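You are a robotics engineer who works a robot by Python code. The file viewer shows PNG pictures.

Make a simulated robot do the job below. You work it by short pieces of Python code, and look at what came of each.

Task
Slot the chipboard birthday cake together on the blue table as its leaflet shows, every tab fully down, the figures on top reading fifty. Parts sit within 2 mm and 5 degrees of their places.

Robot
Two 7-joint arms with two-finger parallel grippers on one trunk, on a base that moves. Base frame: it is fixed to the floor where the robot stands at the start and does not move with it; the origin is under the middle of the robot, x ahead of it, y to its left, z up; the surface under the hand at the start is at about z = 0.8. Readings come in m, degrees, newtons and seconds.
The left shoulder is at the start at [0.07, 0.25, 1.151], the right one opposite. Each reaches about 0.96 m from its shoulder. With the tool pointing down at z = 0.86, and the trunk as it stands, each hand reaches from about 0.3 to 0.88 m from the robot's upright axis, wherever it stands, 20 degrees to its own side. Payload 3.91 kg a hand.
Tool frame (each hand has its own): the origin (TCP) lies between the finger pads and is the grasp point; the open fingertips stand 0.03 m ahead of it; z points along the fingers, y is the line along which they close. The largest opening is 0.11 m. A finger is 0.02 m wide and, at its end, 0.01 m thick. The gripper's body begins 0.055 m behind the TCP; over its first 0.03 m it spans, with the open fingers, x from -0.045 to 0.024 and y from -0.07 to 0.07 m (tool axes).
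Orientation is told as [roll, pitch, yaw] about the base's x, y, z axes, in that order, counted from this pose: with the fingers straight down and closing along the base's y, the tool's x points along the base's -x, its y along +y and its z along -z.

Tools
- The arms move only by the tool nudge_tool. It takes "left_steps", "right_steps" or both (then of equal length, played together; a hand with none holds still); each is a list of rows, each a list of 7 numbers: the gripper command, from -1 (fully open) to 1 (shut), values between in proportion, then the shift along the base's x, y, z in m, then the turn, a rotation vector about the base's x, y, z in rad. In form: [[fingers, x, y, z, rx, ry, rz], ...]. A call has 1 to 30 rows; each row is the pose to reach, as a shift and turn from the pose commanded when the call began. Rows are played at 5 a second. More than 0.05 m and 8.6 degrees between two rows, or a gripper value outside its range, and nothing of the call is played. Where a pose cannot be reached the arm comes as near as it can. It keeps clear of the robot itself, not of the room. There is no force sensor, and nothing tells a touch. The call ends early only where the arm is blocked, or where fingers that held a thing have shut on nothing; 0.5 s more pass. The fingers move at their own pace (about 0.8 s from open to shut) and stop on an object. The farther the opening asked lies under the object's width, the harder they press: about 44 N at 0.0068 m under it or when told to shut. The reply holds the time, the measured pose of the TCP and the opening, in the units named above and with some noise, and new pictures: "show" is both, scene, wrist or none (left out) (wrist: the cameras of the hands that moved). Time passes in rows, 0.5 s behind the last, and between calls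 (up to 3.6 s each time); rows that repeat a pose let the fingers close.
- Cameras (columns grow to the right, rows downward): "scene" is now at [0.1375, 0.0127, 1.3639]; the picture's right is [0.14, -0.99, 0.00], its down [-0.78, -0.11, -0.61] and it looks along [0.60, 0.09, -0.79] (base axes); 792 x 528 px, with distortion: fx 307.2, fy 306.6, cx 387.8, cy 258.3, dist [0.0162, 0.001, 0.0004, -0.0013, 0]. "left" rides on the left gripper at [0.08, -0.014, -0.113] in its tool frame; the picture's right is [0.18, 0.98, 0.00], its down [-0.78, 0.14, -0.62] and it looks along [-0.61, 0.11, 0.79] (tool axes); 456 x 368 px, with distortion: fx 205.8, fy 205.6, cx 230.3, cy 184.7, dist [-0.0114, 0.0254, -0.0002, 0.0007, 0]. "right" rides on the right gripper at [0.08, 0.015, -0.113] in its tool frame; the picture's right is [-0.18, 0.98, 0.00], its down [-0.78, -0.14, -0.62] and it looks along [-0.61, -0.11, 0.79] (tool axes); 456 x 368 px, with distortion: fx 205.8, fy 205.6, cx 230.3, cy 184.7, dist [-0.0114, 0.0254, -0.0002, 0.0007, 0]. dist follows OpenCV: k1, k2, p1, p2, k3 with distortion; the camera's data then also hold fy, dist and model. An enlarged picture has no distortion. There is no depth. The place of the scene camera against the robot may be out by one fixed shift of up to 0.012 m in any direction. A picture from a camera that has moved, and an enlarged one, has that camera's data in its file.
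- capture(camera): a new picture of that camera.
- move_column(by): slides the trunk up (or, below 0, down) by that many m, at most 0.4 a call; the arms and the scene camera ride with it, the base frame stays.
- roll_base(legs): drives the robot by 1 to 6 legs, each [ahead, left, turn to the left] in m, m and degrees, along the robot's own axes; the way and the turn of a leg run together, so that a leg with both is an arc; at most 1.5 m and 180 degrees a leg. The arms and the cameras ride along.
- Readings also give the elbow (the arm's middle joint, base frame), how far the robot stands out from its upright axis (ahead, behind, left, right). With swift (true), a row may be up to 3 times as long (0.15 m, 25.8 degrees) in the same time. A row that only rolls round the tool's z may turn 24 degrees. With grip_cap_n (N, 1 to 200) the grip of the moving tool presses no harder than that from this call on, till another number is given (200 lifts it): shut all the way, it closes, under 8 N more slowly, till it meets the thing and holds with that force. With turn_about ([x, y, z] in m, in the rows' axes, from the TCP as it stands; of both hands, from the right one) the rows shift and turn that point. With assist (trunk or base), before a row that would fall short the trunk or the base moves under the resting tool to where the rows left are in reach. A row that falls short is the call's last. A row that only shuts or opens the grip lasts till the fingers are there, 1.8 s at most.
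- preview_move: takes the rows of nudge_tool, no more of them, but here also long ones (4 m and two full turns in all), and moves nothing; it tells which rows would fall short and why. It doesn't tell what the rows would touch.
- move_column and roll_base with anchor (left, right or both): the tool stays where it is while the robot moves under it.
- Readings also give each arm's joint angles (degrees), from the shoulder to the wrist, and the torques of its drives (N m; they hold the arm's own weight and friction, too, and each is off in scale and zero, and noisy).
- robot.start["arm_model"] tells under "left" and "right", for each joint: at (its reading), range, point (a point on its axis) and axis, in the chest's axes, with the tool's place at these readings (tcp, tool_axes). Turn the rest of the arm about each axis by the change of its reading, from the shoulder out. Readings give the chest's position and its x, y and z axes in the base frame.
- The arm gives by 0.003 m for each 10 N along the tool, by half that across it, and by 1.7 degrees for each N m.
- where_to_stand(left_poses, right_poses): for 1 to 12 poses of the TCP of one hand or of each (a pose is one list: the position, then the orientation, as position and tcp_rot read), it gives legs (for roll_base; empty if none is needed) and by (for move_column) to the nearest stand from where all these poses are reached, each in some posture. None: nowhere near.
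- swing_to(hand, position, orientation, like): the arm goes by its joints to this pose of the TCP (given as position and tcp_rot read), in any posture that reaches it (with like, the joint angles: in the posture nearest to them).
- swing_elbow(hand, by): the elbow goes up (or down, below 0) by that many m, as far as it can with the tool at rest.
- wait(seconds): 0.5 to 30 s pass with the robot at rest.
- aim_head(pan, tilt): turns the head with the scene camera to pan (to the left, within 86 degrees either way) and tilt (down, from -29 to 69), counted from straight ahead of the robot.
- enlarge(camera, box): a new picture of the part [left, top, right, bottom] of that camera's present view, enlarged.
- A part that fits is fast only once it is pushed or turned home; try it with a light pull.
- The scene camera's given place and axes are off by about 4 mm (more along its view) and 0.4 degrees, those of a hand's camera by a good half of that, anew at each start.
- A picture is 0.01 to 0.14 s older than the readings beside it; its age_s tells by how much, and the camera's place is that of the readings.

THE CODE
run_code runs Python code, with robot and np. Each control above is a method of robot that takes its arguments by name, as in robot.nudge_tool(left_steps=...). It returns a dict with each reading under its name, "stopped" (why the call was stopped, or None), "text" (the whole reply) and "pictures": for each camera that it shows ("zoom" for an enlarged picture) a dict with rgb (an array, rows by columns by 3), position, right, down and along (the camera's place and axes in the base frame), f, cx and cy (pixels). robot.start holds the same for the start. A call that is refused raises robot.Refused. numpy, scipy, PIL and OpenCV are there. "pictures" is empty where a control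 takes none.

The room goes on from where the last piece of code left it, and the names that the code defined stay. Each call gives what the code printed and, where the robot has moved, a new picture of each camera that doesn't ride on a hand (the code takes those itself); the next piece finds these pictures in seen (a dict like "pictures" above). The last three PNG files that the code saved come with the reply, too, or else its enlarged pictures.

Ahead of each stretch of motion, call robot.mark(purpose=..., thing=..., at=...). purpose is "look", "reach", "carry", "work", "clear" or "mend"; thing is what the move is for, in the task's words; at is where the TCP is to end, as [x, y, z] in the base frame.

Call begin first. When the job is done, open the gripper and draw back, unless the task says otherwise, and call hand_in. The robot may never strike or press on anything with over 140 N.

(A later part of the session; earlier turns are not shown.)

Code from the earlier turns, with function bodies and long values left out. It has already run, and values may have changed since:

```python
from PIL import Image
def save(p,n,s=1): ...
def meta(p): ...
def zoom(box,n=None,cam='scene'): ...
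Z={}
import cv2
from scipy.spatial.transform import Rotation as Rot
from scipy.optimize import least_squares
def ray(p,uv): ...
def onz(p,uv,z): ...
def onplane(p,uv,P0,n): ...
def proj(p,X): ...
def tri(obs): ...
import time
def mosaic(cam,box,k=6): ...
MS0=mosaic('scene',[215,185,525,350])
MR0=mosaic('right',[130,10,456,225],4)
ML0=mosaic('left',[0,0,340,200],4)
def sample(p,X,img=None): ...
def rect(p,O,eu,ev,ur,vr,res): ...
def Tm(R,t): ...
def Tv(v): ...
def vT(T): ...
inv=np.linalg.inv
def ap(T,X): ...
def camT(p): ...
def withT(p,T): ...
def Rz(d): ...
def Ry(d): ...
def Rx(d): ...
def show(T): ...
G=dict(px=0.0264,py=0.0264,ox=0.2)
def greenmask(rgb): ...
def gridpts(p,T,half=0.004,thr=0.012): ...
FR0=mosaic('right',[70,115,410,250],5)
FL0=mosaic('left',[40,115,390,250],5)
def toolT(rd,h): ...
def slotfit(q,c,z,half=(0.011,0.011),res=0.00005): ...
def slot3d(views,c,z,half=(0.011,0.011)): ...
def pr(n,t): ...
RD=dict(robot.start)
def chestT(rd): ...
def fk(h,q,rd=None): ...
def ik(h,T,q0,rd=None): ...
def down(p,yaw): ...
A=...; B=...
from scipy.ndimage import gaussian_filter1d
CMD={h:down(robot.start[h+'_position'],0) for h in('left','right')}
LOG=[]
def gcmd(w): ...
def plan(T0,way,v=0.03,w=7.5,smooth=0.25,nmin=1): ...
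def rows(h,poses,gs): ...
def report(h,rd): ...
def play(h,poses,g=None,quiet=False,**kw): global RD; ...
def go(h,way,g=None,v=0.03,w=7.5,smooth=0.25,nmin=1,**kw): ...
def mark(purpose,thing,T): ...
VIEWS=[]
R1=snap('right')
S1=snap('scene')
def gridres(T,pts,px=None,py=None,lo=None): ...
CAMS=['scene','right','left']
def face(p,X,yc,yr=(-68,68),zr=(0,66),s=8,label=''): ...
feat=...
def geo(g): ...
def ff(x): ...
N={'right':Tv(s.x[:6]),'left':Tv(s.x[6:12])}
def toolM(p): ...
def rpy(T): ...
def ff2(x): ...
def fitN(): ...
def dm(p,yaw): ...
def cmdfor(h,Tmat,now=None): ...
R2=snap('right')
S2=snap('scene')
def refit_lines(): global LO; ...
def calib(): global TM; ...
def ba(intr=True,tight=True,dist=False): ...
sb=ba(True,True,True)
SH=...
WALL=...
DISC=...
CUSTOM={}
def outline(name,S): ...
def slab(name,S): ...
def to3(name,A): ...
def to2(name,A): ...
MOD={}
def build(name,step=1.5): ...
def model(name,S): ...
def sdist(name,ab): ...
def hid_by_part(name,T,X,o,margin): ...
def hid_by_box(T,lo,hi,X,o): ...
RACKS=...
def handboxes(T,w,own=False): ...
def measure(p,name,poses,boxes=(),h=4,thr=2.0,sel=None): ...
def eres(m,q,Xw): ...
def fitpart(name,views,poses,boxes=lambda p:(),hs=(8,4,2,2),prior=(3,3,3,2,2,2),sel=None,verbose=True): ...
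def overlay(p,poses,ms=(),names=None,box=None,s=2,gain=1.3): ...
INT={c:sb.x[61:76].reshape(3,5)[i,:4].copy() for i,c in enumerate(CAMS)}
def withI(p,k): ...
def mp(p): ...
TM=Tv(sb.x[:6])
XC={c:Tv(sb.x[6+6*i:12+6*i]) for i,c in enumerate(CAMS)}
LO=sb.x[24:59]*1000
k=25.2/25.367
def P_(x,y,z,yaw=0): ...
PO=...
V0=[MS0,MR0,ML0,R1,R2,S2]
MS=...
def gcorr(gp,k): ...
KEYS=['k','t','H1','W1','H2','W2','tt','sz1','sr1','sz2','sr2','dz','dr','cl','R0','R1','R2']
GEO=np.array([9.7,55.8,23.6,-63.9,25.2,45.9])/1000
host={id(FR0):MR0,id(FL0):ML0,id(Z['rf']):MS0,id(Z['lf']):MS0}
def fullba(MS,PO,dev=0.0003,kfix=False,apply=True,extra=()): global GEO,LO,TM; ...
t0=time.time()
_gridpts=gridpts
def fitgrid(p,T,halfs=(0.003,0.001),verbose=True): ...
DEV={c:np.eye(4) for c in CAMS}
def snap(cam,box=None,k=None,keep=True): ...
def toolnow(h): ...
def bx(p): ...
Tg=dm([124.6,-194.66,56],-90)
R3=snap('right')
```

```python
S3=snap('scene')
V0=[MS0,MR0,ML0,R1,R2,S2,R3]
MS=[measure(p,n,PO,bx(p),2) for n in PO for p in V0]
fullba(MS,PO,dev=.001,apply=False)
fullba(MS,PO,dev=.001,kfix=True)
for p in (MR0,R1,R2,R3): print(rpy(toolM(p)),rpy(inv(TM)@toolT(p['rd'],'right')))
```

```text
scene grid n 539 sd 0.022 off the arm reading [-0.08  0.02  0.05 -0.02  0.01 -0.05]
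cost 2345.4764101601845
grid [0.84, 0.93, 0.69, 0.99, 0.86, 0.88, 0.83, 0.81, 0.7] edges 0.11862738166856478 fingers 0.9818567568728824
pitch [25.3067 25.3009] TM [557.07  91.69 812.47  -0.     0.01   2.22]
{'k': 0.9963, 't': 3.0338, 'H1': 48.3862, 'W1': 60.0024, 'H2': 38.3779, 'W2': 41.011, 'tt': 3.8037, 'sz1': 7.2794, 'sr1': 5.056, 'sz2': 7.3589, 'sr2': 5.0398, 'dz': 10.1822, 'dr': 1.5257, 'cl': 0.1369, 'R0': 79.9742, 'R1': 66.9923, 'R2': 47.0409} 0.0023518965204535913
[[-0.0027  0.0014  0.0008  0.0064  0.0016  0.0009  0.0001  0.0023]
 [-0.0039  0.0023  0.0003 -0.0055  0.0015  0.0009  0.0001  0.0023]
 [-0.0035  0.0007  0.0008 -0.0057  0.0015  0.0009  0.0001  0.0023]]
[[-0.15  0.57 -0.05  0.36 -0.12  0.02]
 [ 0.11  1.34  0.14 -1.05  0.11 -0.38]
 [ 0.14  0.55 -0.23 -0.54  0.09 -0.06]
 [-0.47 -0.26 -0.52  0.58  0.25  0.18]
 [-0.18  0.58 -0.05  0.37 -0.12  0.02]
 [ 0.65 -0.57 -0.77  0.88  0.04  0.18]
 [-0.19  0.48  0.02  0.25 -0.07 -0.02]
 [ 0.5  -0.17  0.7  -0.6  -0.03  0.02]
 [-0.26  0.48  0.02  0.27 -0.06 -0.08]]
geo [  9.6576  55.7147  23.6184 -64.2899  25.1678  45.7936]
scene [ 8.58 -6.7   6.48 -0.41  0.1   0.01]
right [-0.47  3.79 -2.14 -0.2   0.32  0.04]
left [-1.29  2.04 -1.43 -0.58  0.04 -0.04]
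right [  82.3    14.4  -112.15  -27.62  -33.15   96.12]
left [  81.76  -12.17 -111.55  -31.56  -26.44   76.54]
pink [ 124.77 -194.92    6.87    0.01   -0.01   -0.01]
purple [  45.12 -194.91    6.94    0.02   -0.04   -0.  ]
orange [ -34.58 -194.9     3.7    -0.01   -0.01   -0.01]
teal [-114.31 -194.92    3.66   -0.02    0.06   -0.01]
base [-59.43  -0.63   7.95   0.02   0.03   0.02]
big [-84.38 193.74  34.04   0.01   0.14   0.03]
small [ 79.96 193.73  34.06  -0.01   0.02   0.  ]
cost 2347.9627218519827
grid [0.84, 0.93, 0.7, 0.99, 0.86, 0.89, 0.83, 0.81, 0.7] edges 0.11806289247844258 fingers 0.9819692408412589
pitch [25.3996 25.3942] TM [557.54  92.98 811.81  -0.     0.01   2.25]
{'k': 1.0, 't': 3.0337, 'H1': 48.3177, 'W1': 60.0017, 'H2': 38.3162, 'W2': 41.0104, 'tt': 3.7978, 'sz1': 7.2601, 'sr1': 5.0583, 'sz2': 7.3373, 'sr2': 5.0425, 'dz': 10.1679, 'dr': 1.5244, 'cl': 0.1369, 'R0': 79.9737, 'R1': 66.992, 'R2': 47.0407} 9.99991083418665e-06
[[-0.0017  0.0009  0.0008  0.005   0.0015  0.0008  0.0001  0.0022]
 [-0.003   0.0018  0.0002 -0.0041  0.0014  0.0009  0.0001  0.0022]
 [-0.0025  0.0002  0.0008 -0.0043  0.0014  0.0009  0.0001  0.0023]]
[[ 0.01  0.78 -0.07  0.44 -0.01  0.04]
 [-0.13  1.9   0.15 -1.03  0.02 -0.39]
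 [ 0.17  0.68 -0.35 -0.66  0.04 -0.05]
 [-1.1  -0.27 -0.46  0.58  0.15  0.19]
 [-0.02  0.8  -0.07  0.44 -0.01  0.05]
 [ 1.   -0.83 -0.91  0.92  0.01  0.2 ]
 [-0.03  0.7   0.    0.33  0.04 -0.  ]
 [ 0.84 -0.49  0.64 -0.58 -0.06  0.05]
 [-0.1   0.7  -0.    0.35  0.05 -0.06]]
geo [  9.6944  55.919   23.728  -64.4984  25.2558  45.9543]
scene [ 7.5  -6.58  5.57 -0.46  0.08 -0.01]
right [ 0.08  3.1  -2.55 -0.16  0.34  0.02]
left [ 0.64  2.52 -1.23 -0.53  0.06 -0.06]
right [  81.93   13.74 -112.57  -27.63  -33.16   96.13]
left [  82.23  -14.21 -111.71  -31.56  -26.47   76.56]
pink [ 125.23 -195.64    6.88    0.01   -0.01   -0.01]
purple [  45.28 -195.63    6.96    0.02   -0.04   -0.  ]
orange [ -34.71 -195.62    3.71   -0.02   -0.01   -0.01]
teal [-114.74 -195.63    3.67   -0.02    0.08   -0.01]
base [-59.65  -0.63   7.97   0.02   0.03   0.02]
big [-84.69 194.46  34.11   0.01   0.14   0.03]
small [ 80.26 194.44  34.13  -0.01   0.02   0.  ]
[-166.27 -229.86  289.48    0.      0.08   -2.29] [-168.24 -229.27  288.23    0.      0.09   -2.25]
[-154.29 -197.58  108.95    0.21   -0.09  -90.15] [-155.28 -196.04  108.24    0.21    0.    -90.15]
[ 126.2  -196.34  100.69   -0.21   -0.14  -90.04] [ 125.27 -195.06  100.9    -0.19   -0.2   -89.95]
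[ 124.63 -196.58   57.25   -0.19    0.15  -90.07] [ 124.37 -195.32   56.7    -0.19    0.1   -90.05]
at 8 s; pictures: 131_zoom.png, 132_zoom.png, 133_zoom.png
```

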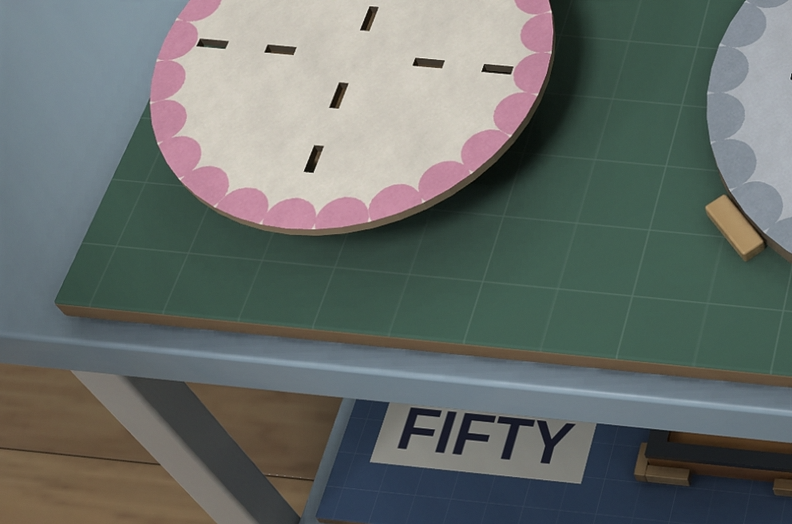

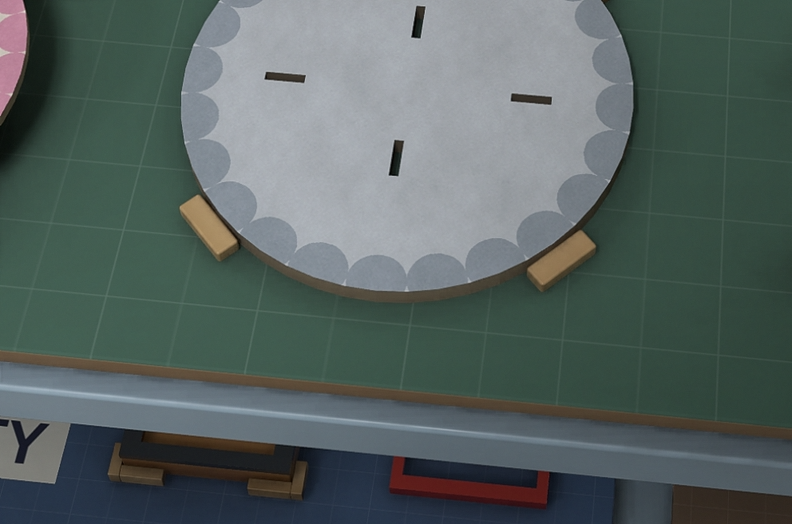

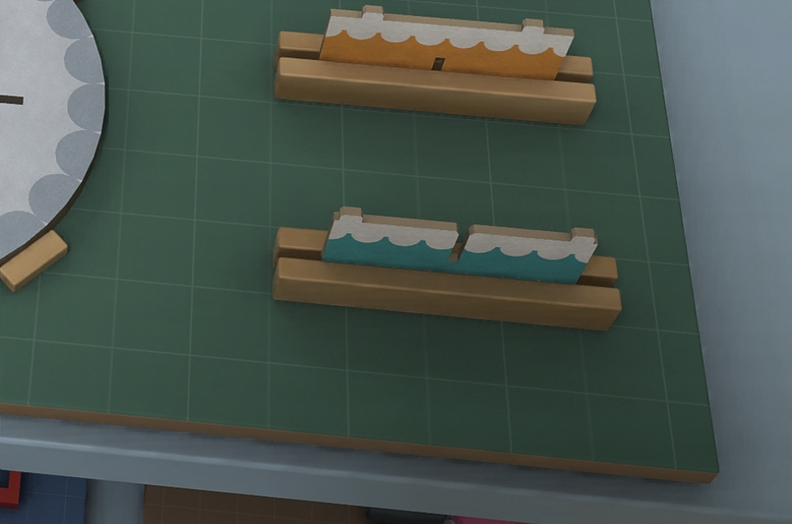

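```python
SH.update(H1=48.,H2=38.,W1=60.,W2=41.);KEYS=['k','t','tt','sz1','sr1','sz2','sr2','dz','dr','cl','R0','R1','R2']
fullba(MS,PO,dev=.001,kfix=True)
MS=[measure(p,n,PO,bx(p),2) for n in PO for p in V0]
fullba(MS,PO,dev=.001,kfix=True)
PO0={n:T.copy() for n,T in PO.items()}
DEV['right']=R3['Tmat']@inv(inv(TM)@camT(R3)@XC['right'])
print(rpy(toolnow('right')))
Tg=dm([PO['pink'][0,3]*1000,-196.2,57],-90);Tc=cmdfor('right',Tg)
play('right',[Tc]*4,[gcmd(.012),1,1,1])
R4=snap('right');S4=snap('scene');print(rpy(toolM(R4)))
ms=fitpart('pink',[R4,S4],PO,bx,hs=(4,2,2));print(show(inv(toolM(R4))@PO['pink']));save(R4,'a.png')
```

```text
cost 4533.1155796971125
grid [0.85, 0.93, 0.7, 1.0, 8.66, 0.92, 0.83, 1.28, 0.7] edges 0.12394938780041119 fingers 1.0130929354122709
pitch [25.391  25.3883] TM [556.96  92.63 811.8   -0.01   0.03   2.24]
{'k': 1.0, 't': 3.0448, 'tt': 3.802, 'sz1': 7.2454, 'sr1': 5.0506, 'sz2': 7.3349, 'sr2': 5.0317, 'dz': 9.8734, 'dr': 1.5272, 'cl': 0.1373, 'R0': 79.9541, 'R1': 66.9755, 'R2': 47.0289} 9.999903894106573e-06
[[-0.0016  0.0009  0.0007  0.0051  0.0006  0.0003  0.0001  0.0008]
 [-0.003   0.0017  0.0002 -0.004   0.0005  0.0003  0.0001  0.0008]
 [-0.0024  0.0001  0.0008 -0.0042  0.0005  0.0003  0.0001  0.0008]]
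[[ 0.07  0.3  -0.15  0.01 -0.    0.05]
 [-0.18  1.44 -0.04 -0.61 -0.02 -0.36]
 [-0.04  0.13 -0.23 -0.07 -0.05  0.02]
 [-1.24 -0.21 -0.25  0.24 -0.24  0.05]
 [ 0.06 -0.06  0.24  0.16  0.07  0.04]
 [ 0.68 -0.81 -0.6   0.53 -0.03  0.16]
 [ 0.03  0.21 -0.09 -0.11  0.05  0.01]
 [ 0.51 -0.27  0.89 -0.14  0.16  0.09]
 [-0.04  0.21 -0.09 -0.09  0.05 -0.05]]
geo [  9.6927  55.9198  23.7429 -64.4872  25.2536  45.9504]
scene [ 7.63 -5.92  5.48 -0.46  0.09 -0.01]
right [-0.16  3.25 -2.54 -0.16  0.33  0.02]
left [ 0.6   2.65 -1.46 -0.53  0.06 -0.06]
right [  82.03   14.   -112.46  -27.63  -33.15   96.13]
left [  82.2   -14.16 -111.43  -31.56  -26.46   76.56]
pink [ 125.17 -195.6     7.19    0.01   -0.01   -0.01]
purple [  45.24 -195.59    7.27    0.02   -0.03   -0.  ]
orange [ -34.73 -195.59    4.04   -0.02   -0.01   -0.01]
teal [-114.72 -195.6     3.96   -0.02    0.08   -0.01]
base [-59.65  -0.64   7.97   0.02   0.03   0.02]
big [-84.68 194.41  34.1    0.01   0.14   0.03]
small [ 80.22 194.4   34.12  -0.01   0.02   0.  ]
cost 2558.6967615311255
grid [0.84, 0.94, 0.7, 0.99, 0.86, 0.88, 0.83, 0.81, 0.7] edges 0.12197546700081058 fingers 0.9785965195484313
pitch [25.3971 25.3917] TM [557.68  92.98 813.32  -0.     0.01   2.24]
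{'k': 1.0, 't': 3.0338, 'tt': 3.7818, 'sz1': 7.1984, 'sr1': 5.0679, 'sz2': 7.2669, 'sr2': 5.0477, 'dz': 9.9994, 'dr': 1.5105, 'cl': 0.1366, 'R0': 79.9662, 'R1': 66.9864, 'R2': 47.0373} 9.999903714844515e-06
[[ 0.0011 -0.0008  0.0008  0.0007  0.0005  0.0002  0.0001  0.0007]
 [-0.0001 -0.      0.0003  0.0004  0.0005  0.0003  0.0001  0.0007]
 [ 0.0003 -0.0016  0.0008  0.0001  0.0005  0.0003  0.0001  0.0007]]
[[-0.09  0.84 -0.03  0.43 -0.13  0.05]
 [-0.12  1.51  0.77 -1.    0.07 -0.41]
 [ 0.16  0.6  -0.21 -0.45  0.   -0.05]
 [-1.07 -0.25 -0.6   0.66  0.21  0.15]
 [-0.12  0.85 -0.04  0.43 -0.13  0.06]
 [ 1.   -0.73 -1.04  0.91  0.07  0.19]
 [-0.13  0.75  0.04  0.32 -0.08  0.01]
 [ 0.85 -0.27  0.35 -0.58 -0.    0.05]
 [-0.21  0.75  0.03  0.34 -0.07 -0.05]]
geo [  9.6927  55.9151  23.7252 -64.0659  25.2474  45.9403]
scene [ 7.52 -6.09  6.4  -0.58  0.09  0.  ]
right [ 0.17  3.31 -2.77 -0.03  0.33  0.03]
left [ 0.62  2.41 -0.83 -0.41  0.05 -0.05]
right [  81.94   13.66 -111.57  -27.62  -33.15   96.12]
left [  82.36  -14.21 -111.44  -31.55  -26.45   76.55]
pink [ 125.22 -195.62    6.95    0.01   -0.02   -0.01]
purple [  45.28 -195.61    7.02    0.02   -0.04   -0.  ]
orange [ -34.78 -195.61    3.82   -0.02    0.1    -0.01]
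teal [-114.73 -195.62    3.78   -0.02    0.08   -0.01]
base [-59.64  -0.63   7.93   0.02   0.03   0.02]
big [-84.68 194.44  33.95   0.01   0.14   0.03]
small [ 80.25 194.43  33.97  -0.01   0.02   0.  ]
[ 124.62 -196.55   57.13   -0.19    0.15  -90.07]
t 9.1 right pos [0.6887, -0.0981, 0.8704] rot [0.3, 0.1, -87.8] w 0.0026 | meas-cmd mm [-0.6 -1.3  2. ] | stopped None
   q [80.5, 21.8, -87.7, 74.4, -98.5, 85.9, -39.5] tq [26.65, 1.11, 8.51, 1.61, 0.07, 0.2, -0.02]
right grid n 121 sd 0.026 off the arm reading [-0.13 -1.47 -0.99 -0.41 -0.93  0.61]
scene grid n 538 sd 0.021 off the arm reading [-0.04  0.84 -0.02  0.37 -0.2  -0.03]
[ 124.78 -195.88   57.2     0.33    0.17  -90.1 ]
pink [ 125.05 -195.67    6.95   -0.     -0.36    0.  ] sd [0.03 0.02 0.02 0.03 0.03 0.03] [('right', 129, 0.19), ('scene', 200, 0.1)]
[  0.07  -0.02  50.25 127.29 127.06   0.15]
at 9 s; pictures: scene, a.png
```

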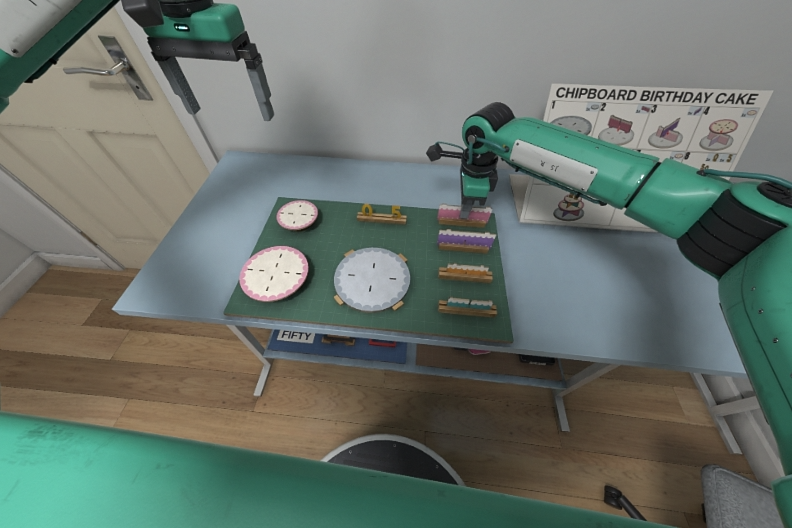

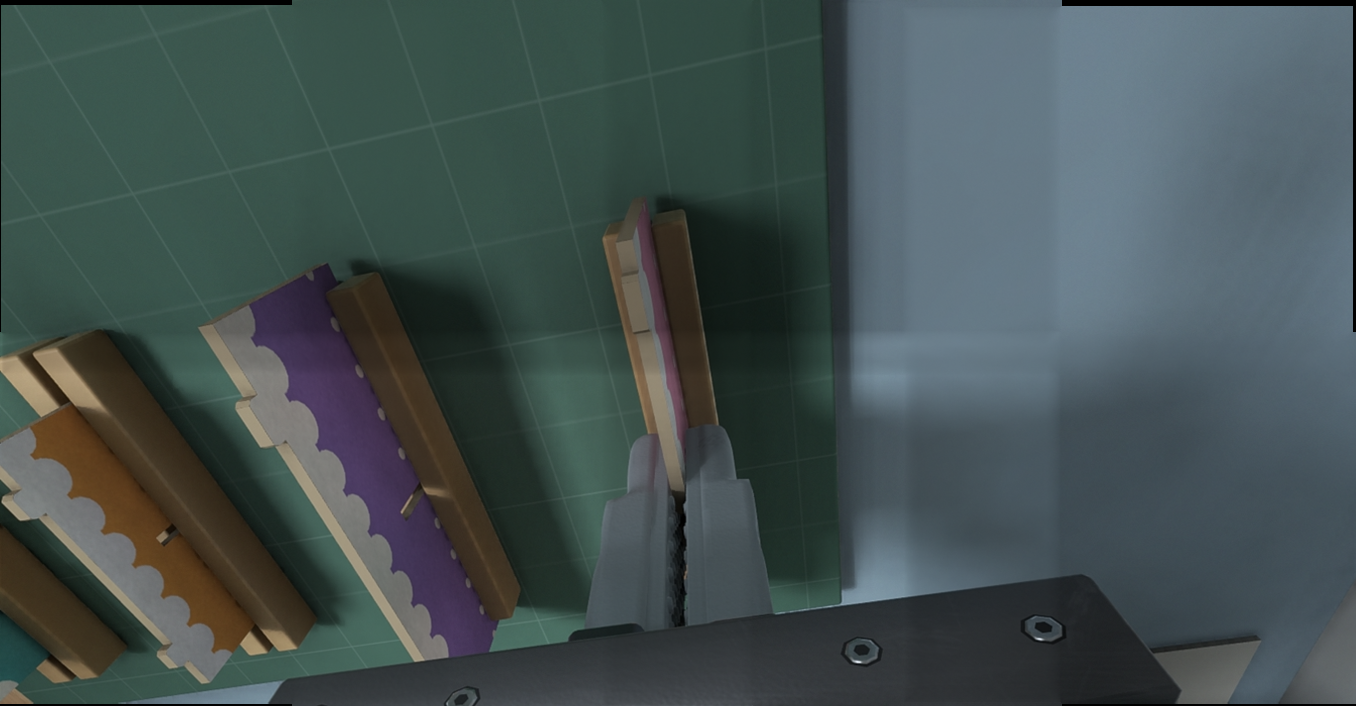

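```python
HOLD={'right':inv(toolM(R4))@PO['pink']}
def partcmd(h,Ps):
    now=toolnow(h);return [cmdfor(h,P@inv(HOLD[h]),now) for P in Ps]
def look(h,name,others=(),hs=(6,3,2),sbox=(290,200,460,335),k=3,pics=True,prior=(2,2,2,1,1,1)):
    global A,B,ms
    A=snap(h,k=k);B=snap('scene');PO[name]=toolM(A)@HOLD[h]
    ms=fitpart(name,[A,B],PO,bx,hs=hs,prior=prior);H=inv(toolM(A))@PO[name];print('   slip in hand',show(inv(HOLD[h])@H),'tool',rpy(toolM(A)));HOLD[h]=H
    for n in others: ms+=fitpart(n,[A,B],PO,bx,hs=(4,2,2),prior=(1,1,1,.5,.5,.5))
    HIST.append(dict(h=h,name=name,cmd=inv(TM)@CMD[h],tool=toolM(A),rd=inv(TM)@toolT(RD,h),q=RD[h+'_joint angles'],tq=RD[h+'_joint torques'],PO={n:T.copy() for n,T in PO.items()}))
    if pics:
        m1=[m for m in ms if m['name']==name]
        for p,fn,s in((A,'a.png',2),(B,'b.png',3)):
            U=proj(mp(p),ap(PO[name],model(name,SH)[0]));Image.fromarray(overlay(p,PO,ms if pics==1 else [],names=[name],box=[*(U.min(0)-90),*(U.max(0)+90)],s=s)).save(fn)
HIST=[]
bx0,by0=PO['base'][:2,3]*1000
way=partcmd('right',[P_(125.2,-195.6,85),P_(20,-60,80),P_(bx0,by0,48),P_(bx0,by0,19.5)])
mark('carry','pink wall',partcmd('right',[P_(bx0,by0,8)])[0])
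go('right',way,v=[.022,.032,.03,.015])
look('right','pink',['base'])
```

```text
t 13.4 right pos [0.4973, 0.0918, 0.8827] rot [-0.1, 0.2, -87.7] w 0.0026 | meas-cmd mm [-0.2  0.9  1.8] | stopped None
   q [80.5, 7.2, -90.9, 95.5, -99.5, 88.8, -3.8] tq [23.09, -0.32, 9.28, 1.3, -0.13, -0.1, -0.02]
right grid n 157 sd 0.025 off the arm reading [-0.1  -0.71 -0.24 -0.45 -0.28 -0.87]
scene grid n 436 sd 0.019 off the arm reading [ 0.12  0.75  0.09  0.43 -0.44 -0.25]
pink [-60.    -0.33  20.59  -0.14   0.25   0.15] sd [0.02 0.02 0.03 0.03 0.02 0.02] [('right', 166, 0.18), ('scene', 179, 0.19)]
   slip in hand [-0.08 -0.04  0.04 -0.05  0.08  0.03] tool [-59.72  -0.43  70.79  -0.2    0.08 -89.98]
base [-59.69  -0.65   7.93   0.     0.08   0.02] sd [0.01 0.01 0.02 0.03 0.02 0.02] [('right', 191, 0.25), ('scene', 184, 0.18)]
at 13 s; pictures: scene, a.png, b.png
```

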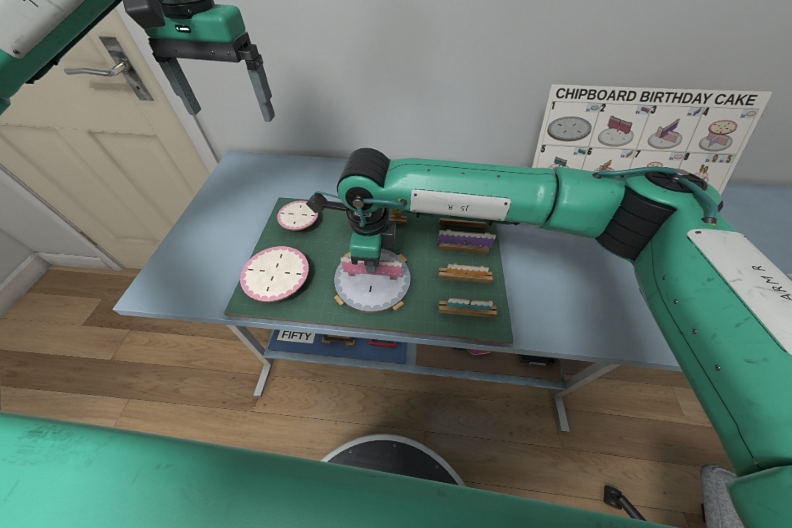

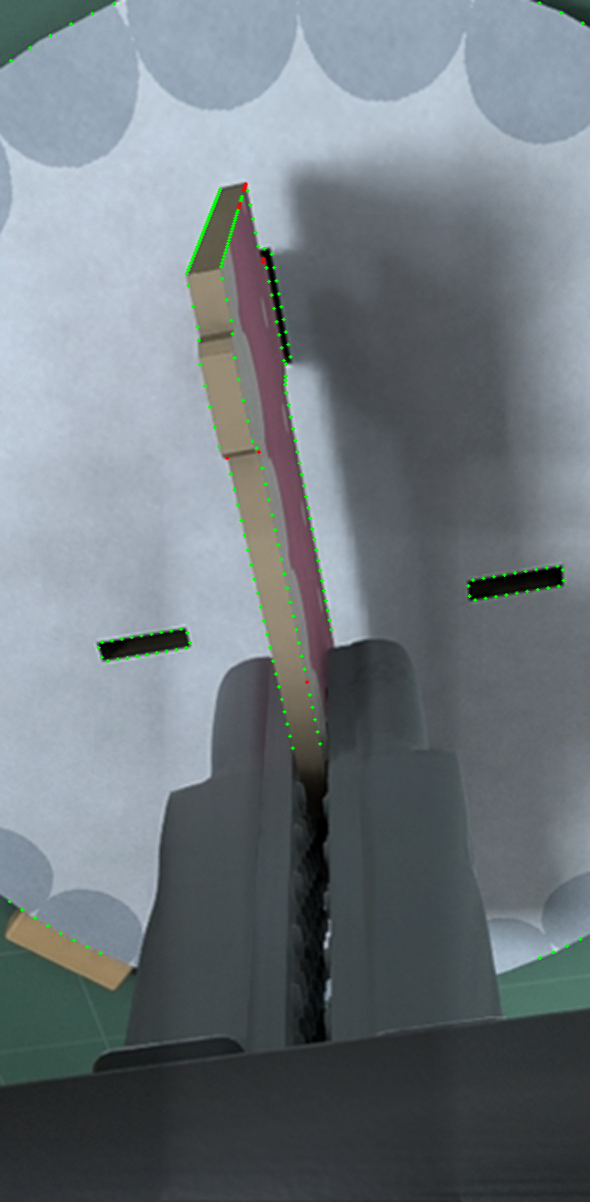

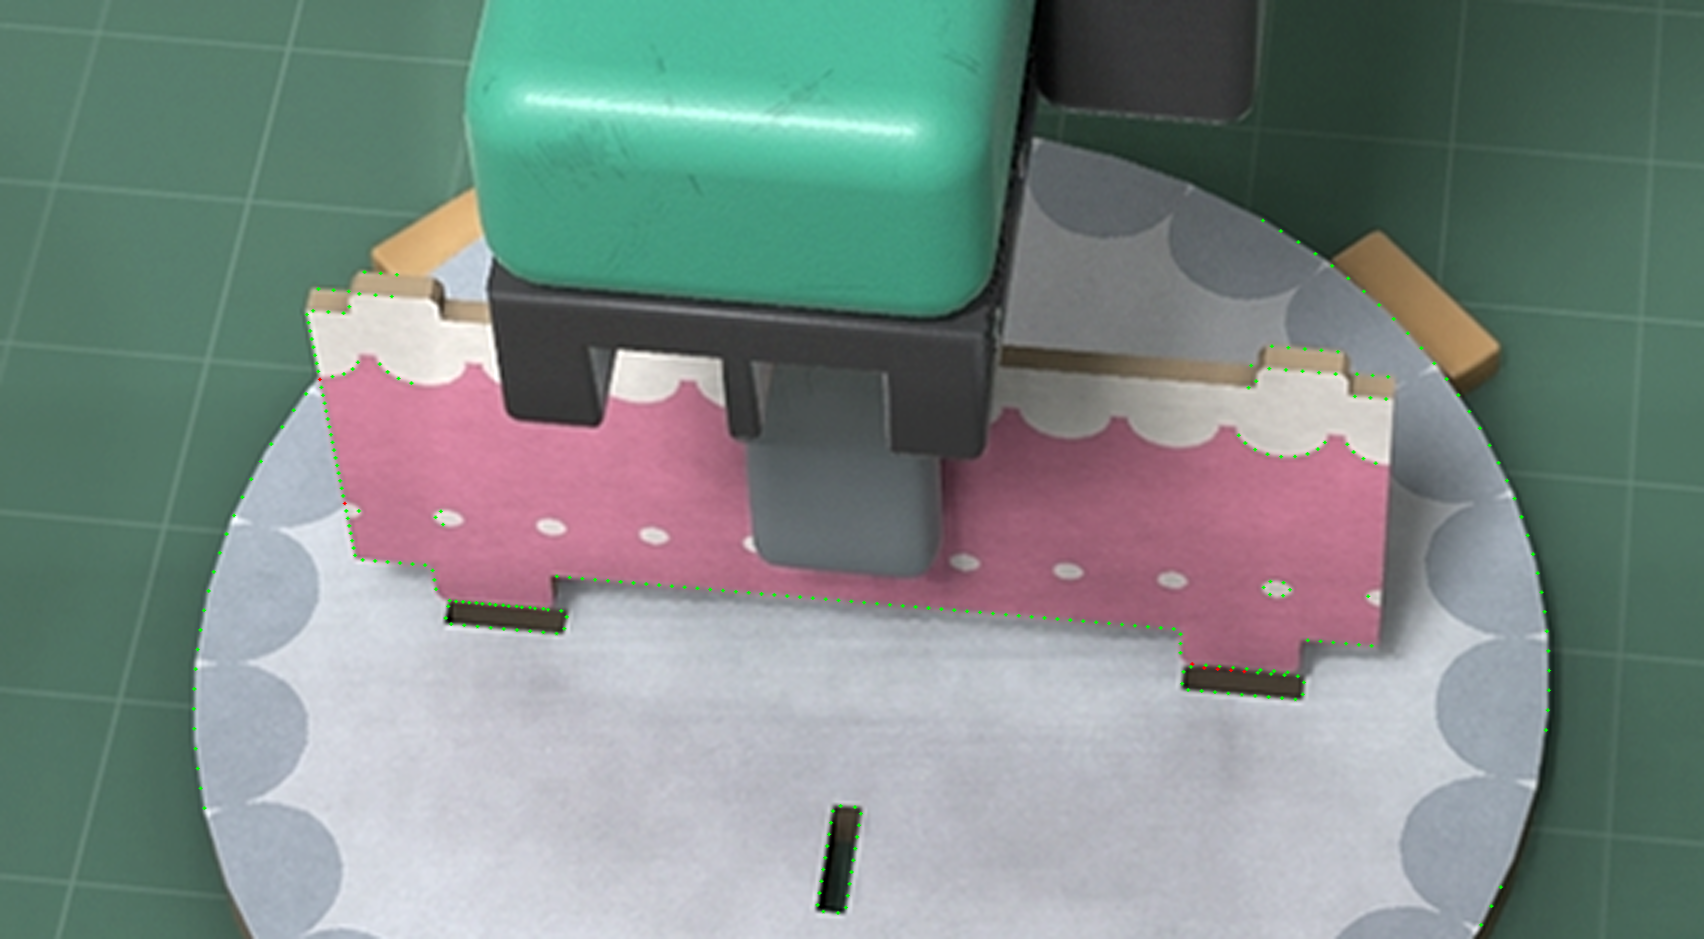

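```python
def tabs(name,ref):
    i,ty,tw,by,bw,top=WALL[name];b=SH['b%d'%i]
    X=np.array([[0,by,-b],[0,-by,-b]])/1000;Y=ap(inv(PO[ref])@PO[name],X)*1000
    t=X*1000 if top else X[:,[1,0,2]]*1000*np.sign(Y[0,0]);t[:,2]=0
    print('   tab tips off their slots (x,y,height)',(Y-t).round(2).tolist());return Y-t
tabs('pink','base')
go('right',partcmd('right',[P_(-59.66,-.64,16.2,.02)]),v=.005)
look('right','pink',['base'],hs=(3,2));tabs('pink','base')
```

```text
tab tips off their slots (x,y,height) [[-0.45, 0.3, 5.55], [-0.24, 0.3, 5.77]]
t 14.1 right pos [0.4954, 0.0897, 0.8769] rot [-0.1, 0.2, -87.7] w 0.0026 | meas-cmd mm [-2.2 -0.7  0.3] | stopped None
   q [80.2, 7.4, -91.2, 95.6, -99.9, 88.4, -3.8] tq [23.17, -0.9, 9.37, 1.45, -0.12, -0.06, 0.03]
right grid n 153 sd 0.025 off the arm reading [ 0.46 -1.04 -1.67 -0.92 -0.97  0.3 ]
scene grid n 429 sd 0.023 off the arm reading [ 0.09  0.66  0.04  0.44 -0.42 -0.28]
pink [-60.58  -1.86  15.71  -0.14   0.25   0.14] sd [0.02 0.02 0.03 0.03 0.02 0.02] [('right', 166, 0.18), ('scene', 175, 0.21)]
   slip in hand [-0.   -0.01 -0.   -0.01 -0.   -0.  ] tool [-60.29  -1.95  65.92  -0.21   0.08 -89.99]
base [-59.69  -0.66   7.91   0.     0.08  -0.01] sd [0.01 0.01 0.02 0.03 0.02 0.03] [('right', 196, 0.23), ('scene', 154, 0.21)]
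   tab tips off their slots (x,y,height) [[-1.04, -1.22, 0.69], [-0.8, -1.22, 0.91]]
at 14 s; pictures: scene, a.png, b.png
```

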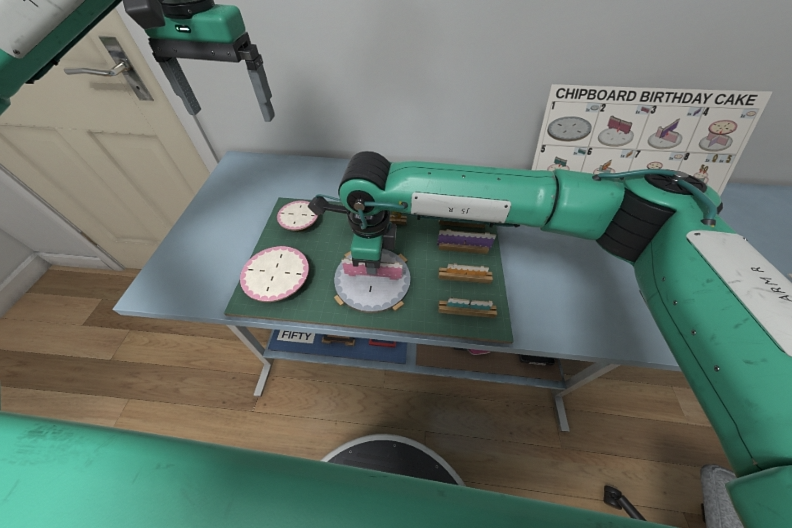

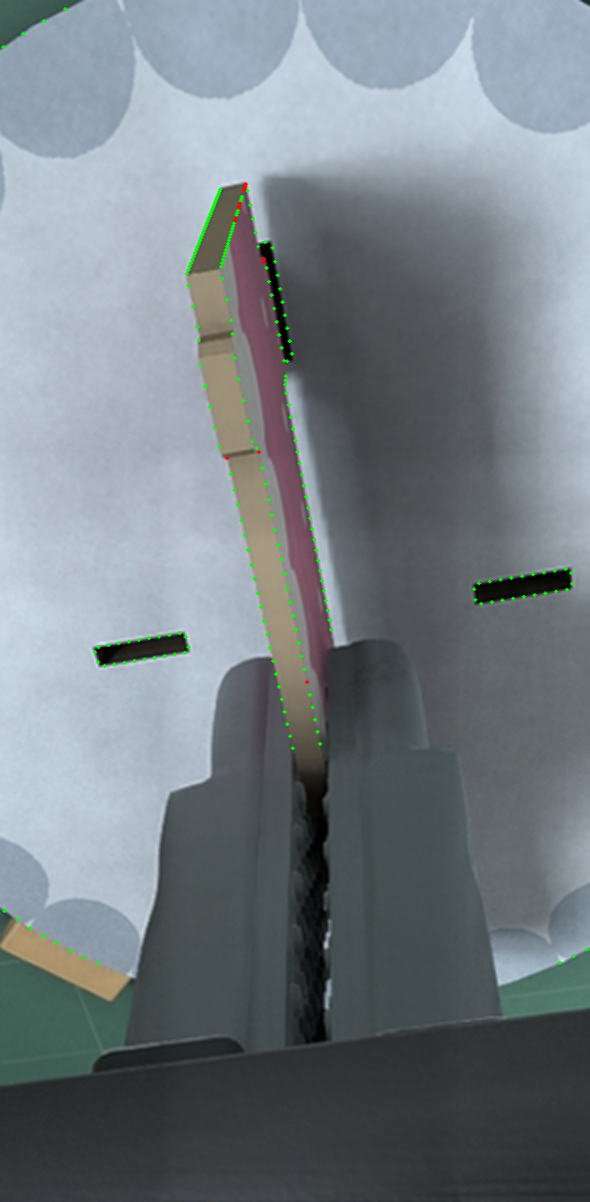

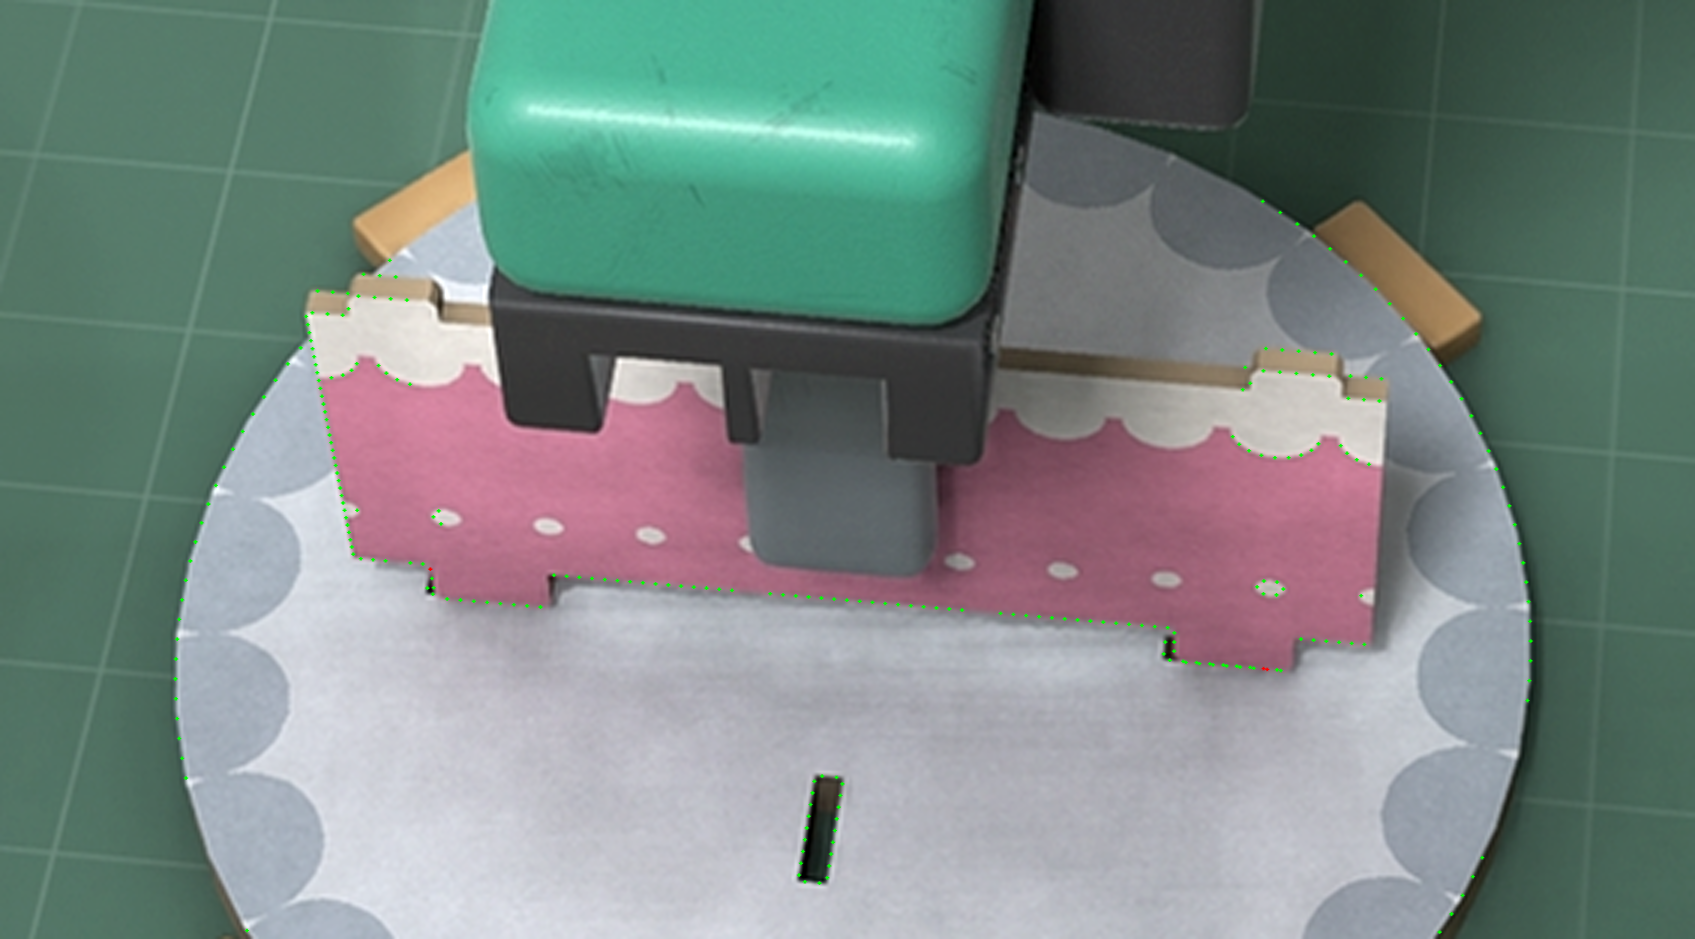

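```python
print(show(camT(A)),show(camT(robot.capture(camera='right')['pictures']['right'])))
look('right','pink',['base'],hs=(3,2),pics=0);tabs('pink','base')
for h,c,rd in LOG: print(rd['t'],rd['chest position'],rd['right_elbow'],rd['right_joint angles'],rd['left_position'],rd['left_joint angles'])
for p in VIEWS:
    if p['cam']=='scene': print(p['rd']['t'],show(p['Tmat']),show(camT(p)))
for p in VIEWS:
    if p['cam']=='right' and 'cmd' in p:
        c=rpy(inv(TM)@p['cmd']['right']);print(p['rd']['t'],'true-cmd',(rpy(toolM(p))-c).round(2),'read-cmd',(rpy(inv(TM)@toolT(p['rd'],'right'))-c).round(2),'cam-cmd',(rpy(inv(TM)@camT(p)@XC['right']@inv(N['right']))-c).round(2))
Image.new('RGB',(8,8)).save('a.png')
```

```text
[507.7  169.2  990.2  141.8   -9.76  -3.69] [507.7  169.2  990.2  141.8   -9.76  -3.69]
right grid n 153 sd 0.024 off the arm reading [ 0.45 -1.03 -1.67 -0.87 -0.95  0.33]
scene grid n 429 sd 0.020 off the arm reading [ 0.09  0.66  0.03  0.43 -0.42 -0.28]
pink [-60.59  -1.86  15.72  -0.14   0.25   0.14] sd [0.02 0.02 0.03 0.03 0.02 0.02] [('right', 167, 0.16), ('scene', 176, 0.21)]
   slip in hand [ 0. -0.  0. -0.  0.  0.] tool [-60.3   -1.96  65.92  -0.21   0.08 -89.99]
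base [-59.7   -0.66   7.91  -0.     0.08  -0.01] sd [0.01 0.01 0.02 0.03 0.02 0.03] [('right', 197, 0.23), ('scene', 154, 0.21)]
   tab tips off their slots (x,y,height) [[-1.04, -1.22, 0.69], [-0.8, -1.22, 0.91]]
3.4 [0.0044, 0.0007, 1.1504] [0.3931, -0.4796, 1.1058] [82.0, 38.0, -88.3, 129.6, -97.4, 91.6, -0.8] [0.5765, 0.3141, 1.139] [93.0, 51.0, -66.4, 97.6, -84.3, 115.3, -131.7]
6.2 [0.0042, 0.0009, 1.1502] [0.4498, -0.3796, 1.1093] [83.7, 21.8, -86.4, 74.8, -96.1, 89.7, -39.5] [0.5765, 0.3144, 1.1389] [93.0, 51.0, -66.4, 97.8, -84.3, 115.3, -131.6]
8.2 [0.0042, 0.0009, 1.1502] [0.4441, -0.3785, 1.0866] [80.5, 21.7, -87.7, 74.0, -98.1, 86.3, -39.8] [0.5765, 0.3144, 1.1388] [93.0, 51.0, -66.4, 97.7, -84.3, 115.3, -131.6]
9.1 [0.0044, 0.001, 1.1502] [0.4435, -0.3801, 1.0862] [80.5, 21.8, -87.7, 74.4, -98.5, 85.9, -39.5] [0.5767, 0.3144, 1.1387] [93.0, 51.0, -66.4, 97.8, -84.3, 115.3, -131.6]
13.4 [0.0051, 0.0015, 1.1504] [0.4621, -0.2829, 1.0853] [80.5, 7.2, -90.9, 95.5, -99.5, 88.8, -3.8] [0.5763, 0.3147, 1.1407] [92.9, 51.0, -66.4, 97.8, -84.3, 115.2, -131.6]
14.1 [0.0051, 0.0014, 1.1504] [0.4629, -0.28, 1.0835] [80.2, 7.4, -91.2, 95.6, -99.9, 88.4, -3.8] [0.5763, 0.3146, 1.1407] [92.9, 51.0, -66.4, 97.8, -84.3, 115.2, -131.6]
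0.0 [-414.33  -70.4   548.66 -110.68   99.65  -33.55] [ 137.5    12.7  1363.9  -111.99   96.88  -33.06]
3.4 [-414.34  -70.38  547.95 -110.68   99.65  -33.55] [ 137.5    12.7  1363.2  -111.99   96.88  -33.06]
6.2 [-413.41  -69.98  547.85 -110.72   99.68  -33.53] [ 138.3    13.1  1363.1  -112.02   96.9   -33.04]
8.2 [-413.42  -70.01  547.85 -110.72   99.67  -33.53] [ 138.3    13.   1363.1  -112.02   96.9   -33.04]
9.1 [-413.2   -70.    547.84 -110.73   99.67  -33.52] [ 138.6    13.2  1363.1  -112.03   96.91  -33.04]
13.4 [-413.63  -69.32  549.12 -110.75   99.64  -33.56] [ 138.     14.   1364.4  -112.04   96.89  -33.09]
14.1 [-413.59  -69.39  549.12 -110.75   99.64  -33.56] [ 138.     13.9  1364.3  -112.04   96.9   -33.09]
14.1 [-413.59  -69.39  549.12 -110.75   99.64  -33.56] [ 138.     13.9  1364.3  -112.04   96.9   -33.09]
3.4 true-cmd [ 1.24 -0.5   1.94  0.2  -0.09 -0.05] read-cmd [ 0.14  1.    0.1   0.2   0.   -0.05] cam-cmd [ 2.15 -1.32  1.68  0.18 -0.13 -0.05]
6.2 true-cmd [ 1.69 -0.5   0.71 -0.04 -0.31 -0.08] read-cmd [ 0.7   0.79 -0.25 -0.02 -0.36  0.02] cam-cmd [ 0.46 -1.62  0.43 -0.05 -0.36 -0.07]
8.2 true-cmd [ 1.12 -1.4   1.94 -0.22 -0.15 -0.13] read-cmd [ 0.79 -0.13  0.   -0.22 -0.2  -0.1 ] cam-cmd [ 0.3  -1.19  2.33 -0.21 -0.12 -0.13]
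9.1 true-cmd [ 0.68 -1.08  2.13  0.12  0.02 -0.23] read-cmd [-0.65 -1.25  2.02  0.1  -0.05 -0.17] cam-cmd [ 0.63 -2.82  2.21  0.14  0.04 -0.17]
13.4 true-cmd [ 0.55 -0.67  3.18 -0.05 -0.08 -0.11] read-cmd [-0.12  0.93  1.76  0.06  0.04 -0.07] cam-cmd [ 0.58 -1.34  3.39 -0.01 -0.06 -0.14]
14.1 true-cmd [-0.14 -1.76  2.69 -0.31 -0.21  0.01] read-cmd [-2.22 -0.66  0.34 -0.19 -0.09  0.06] cam-cmd [-0.77 -3.42  1.93 -0.27 -0.16  0.06]
14.1 true-cmd [-0.15 -1.77  2.69 -0.31 -0.21  0.01] read-cmd [-2.22 -0.66  0.34 -0.19 -0.09  0.06] cam-cmd [-0.77 -3.42  1.93 -0.27 -0.16  0.06]
at 14 s; pictures: a.png
```

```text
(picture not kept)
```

```python
def nudge(h,d,r=(0,0,0),n=3,about=None,hold=0,g=None,**kw):
    """small straight move, mm and degrees in the mat's axes"""
    T0=CMD[h];d=TM[:3,:3]@np.array(d,float)/1000;r=TM[:3,:3]@np.radians(r)
    c=np.zeros(3) if about is None else TM[:3,:3]@(np.array(about)-toolnow(h)[:3,3])
    ps=[]
    for f in np.arange(1,n+1)/n:
        R=Rot.from_rotvec(r*f).as_matrix();ps.append(Tm(R@T0[:3,:3],T0[:3,3]+d*f+c-R@c))
    return play(h,ps+[ps[-1]]*hold,g,**kw)
nudge('right',[.92,1.22,-.3],[0,0,-.15],3)
look('right','pink',['base'],hs=(4,2),pics=0);tabs('pink','base');Image.new('RGB',(8,8)).save('a.png')
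```

```text
t 14.8 right pos [0.4982, 0.0899, 0.8772] rot [-0.1, 0.2, -87.7] w 0.0026 | meas-cmd mm [-0.3 -1.8  0.9] | stopped None
   q [80.2, 7.2, -91.2, 95.3, -99.9, 88.4, -4.0] tq [23.35, -0.6, 9.09, 1.54, -0.16, -0.08, 0.08]
right grid n 154 sd 0.027 off the arm reading [ 0.59 -1.27 -1.11 -0.68 -0.88  0.07]
scene grid n 428 sd 0.021 off the arm reading [ 0.04  0.75  0.1   0.44 -0.43 -0.28]
pink [-59.11  -0.9   15.75  -0.12   0.26   0.17] sd [0.02 0.02 0.03 0.03 0.02 0.02] [('right', 168, 0.15), ('scene', 175, 0.18)]
   slip in hand [-0.    0.02  0.01  0.03 -0.   -0.  ] tool [-58.82  -1.01  65.94  -0.21   0.08 -89.96]
base [-59.68  -0.66   7.9   -0.02   0.1   -0.02] sd [0.01 0.01 0.02 0.03 0.02 0.03] [('right', 180, 0.21), ('scene', 163, 0.16)]
   tab tips off their slots (x,y,height) [[0.39, -0.26, 0.77], [0.69, -0.26, 0.92]]
at 15 s; pictures: scene, a.png
```

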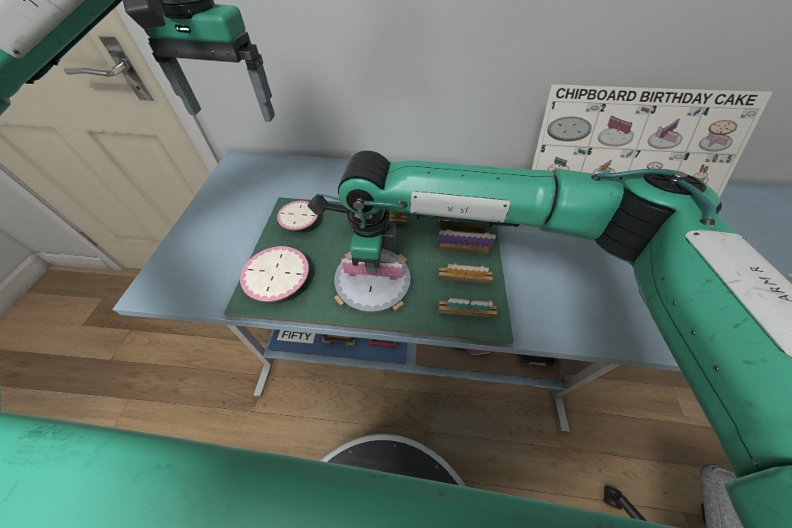

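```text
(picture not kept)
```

```python
print(LOG[-1][2]['text']);print(LOG[-2][2]['text'])
for e in HIST: print(rpy(e['cmd']),rpy(e['tool']),rpy(inv(TM)@fk('right',e['q'])[0]))
```

```text
t: 14.8
left_position: [0.5763, 0.3147, 1.1407]
left_tcp_rot: [-0.1, 0.1, 0.0]
left_gripper_width: 0.1101
left_joint angles: [92.9, 51.0, -66.4, 97.8, -84.3, 115.2, -131.6]
left_joint torques: [29.42, -0.61, 9.28, -0.08, 0.23, -0.03, 0.07]
left_elbow: [0.3358, 0.5467, 1.1728]
right_position: [0.4982, 0.0899, 0.8772]
right_tcp_rot: [-0.1, 0.2, -87.7]
right_gripper_width: 0.0026
right_joint angles: [80.2, 7.2, -91.2, 95.3, -99.9, 88.4, -4.0]
right_joint torques: [23.35, -0.6, 9.09, 1.54, -0.16, -0.08, 0.08]
right_elbow: [0.4649, -0.2802, 1.0793]
right joints allow a turn about the tool's z of: [180.0, -160.0]
trunk travel left (down, up): [-0.586, 0.354]
robot x, y, heading: [-0.0, 0.0021, -0.2]
stands out: [0.634, 0.29, 0.634, 0.333]
chest position: [0.0051, 0.0016, 1.1504]
chest axes: [[1.0, 0.0, -0.0042], [0.0, 1.0, -0.0015], [0.0042, 0.0015, 1.0]]
head pan, tilt: [8.3, 52.1]
t: 14.1
left_position: [0.5763, 0.3146, 1.1407]
left_tcp_rot: [-0.1, 0.1, 0.0]
left_gripper_width: 0.1101
left_joint angles: [92.9, 51.0, -66.4, 97.8, -84.3, 115.2, -131.6]
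left_joint torques: [29.68, -0.64, 9.02, -0.47, 0.18, -0.04, -0.02]
left_elbow: [0.3358, 0.5467, 1.1728]
right_position: [0.4954, 0.0897, 0.8769]
right_tcp_rot: [-0.1, 0.2, -87.7]
right_gripper_width: 0.0026
right_joint angles: [80.2, 7.4, -91.2, 95.6, -99.9, 88.4, -3.8]
right_joint torques: [23.17, -0.9, 9.37, 1.45, -0.12, -0.06, 0.03]
right_elbow: [0.4629, -0.28, 1.0835]
right joints allow a turn about the tool's z of: [180.0, -160.0]
trunk travel left (down, up): [-0.586, 0.354]
robot x, y, heading: [-0.0, 0.0021, -0.2]
stands out: [0.634, 0.29, 0.634, 0.334]
chest position: [0.0051, 0.0014, 1.1504]
chest axes: [[1.0, 0.0, -0.0042], [0.0, 1.0, -0.0014], [0.0042, 0.0014, 1.0]]
head pan, tilt: [8.3, 52.1]
[-60.27   0.24  67.61  -0.15   0.16 -89.87] [-59.72  -0.43  70.79  -0.2    0.08 -89.98] [-64.04  -0.63  70.03  -0.09  -0.01 -89.96]
[-60.15  -0.19  63.23   0.1    0.29 -90.  ] [-60.29  -1.95  65.92  -0.21   0.08 -89.99] [-64.08  -1.86  65.72  -0.02   0.07 -90.  ]
[-60.15  -0.19  63.23   0.1    0.29 -90.  ] [-60.3   -1.96  65.92  -0.21   0.08 -89.99] [-64.08  -1.86  65.72  -0.02   0.07 -90.  ]
[-59.23   1.03  62.93   0.1    0.29 -90.15] [-58.82  -1.01  65.94  -0.21   0.08 -89.96] [-63.27  -0.61  65.59  -0.01   0.05 -89.9 ]
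at 15 s; pictures: none, as the robot has not moved
```

```python
def path(h,ds,g=None,**kw):
    T0=CMD[h];return play(h,[Tm(T0[:3,:3],T0[:3,3]+TM[:3,:3]@np.array(d,float)/1000) for d in ds],g,**kw)
def blank(): Image.new('RGB',(8,8)).save('a.png')
mark('work','pink wall',partcmd('right',[P_(bx0,by0,8)])[0])
path('right',[(-.2,.2,-1.2),(-.5,.3,-2.2),(-.8,.3,-2.6),(-1.1,.3,-3.0)])
look('right','pink',['base'],hs=(4,2),pics=2);tabs('pink','base')
```

```text
t 15.8 right pos [0.4977, 0.0921, 0.8785] rot [0.0, 0.1, -87.7] w 0.0026 | meas-cmd mm [0.3 0.1 5.2] | stopped None
   q [80.1, 7.0, -91.2, 95.1, -100.2, 88.3, -3.9] tq [21.42, -1.58, 7.62, 1.9, 0.14, -0.49, 0.05]
right grid n 143 sd 0.025 off the arm reading [ 1.07 -1.2  -1.62 -0.35 -1.14 -0.94]
scene grid n 429 sd 0.021 off the arm reading [ 0.16  0.82  0.    0.54 -0.39 -0.28]
pink [-58.29   0.15  15.05  -0.06   0.09   0.13] sd [0.02 0.02 0.03 0.03 0.02 0.02] [('right', 167, 0.15), ('scene', 174, 0.22)]
   slip in hand [ 0.01 -0.01 -0.02 -0.   -0.01  0.01] tool [-58.14   0.01  65.26  -0.06   0.14 -90.01]
base [-59.66  -0.52   7.9   -0.03   0.09  -0.04] sd [0.01 0.01 0.02 0.03 0.02 0.03] [('right', 177, 0.2), ('scene', 164, 0.16)]
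   tab tips off their slots (x,y,height) [[1.23, 0.67, 0.13], [1.49, 0.67, 0.18]]
at 16 s; pictures: scene, a.png, b.png
```

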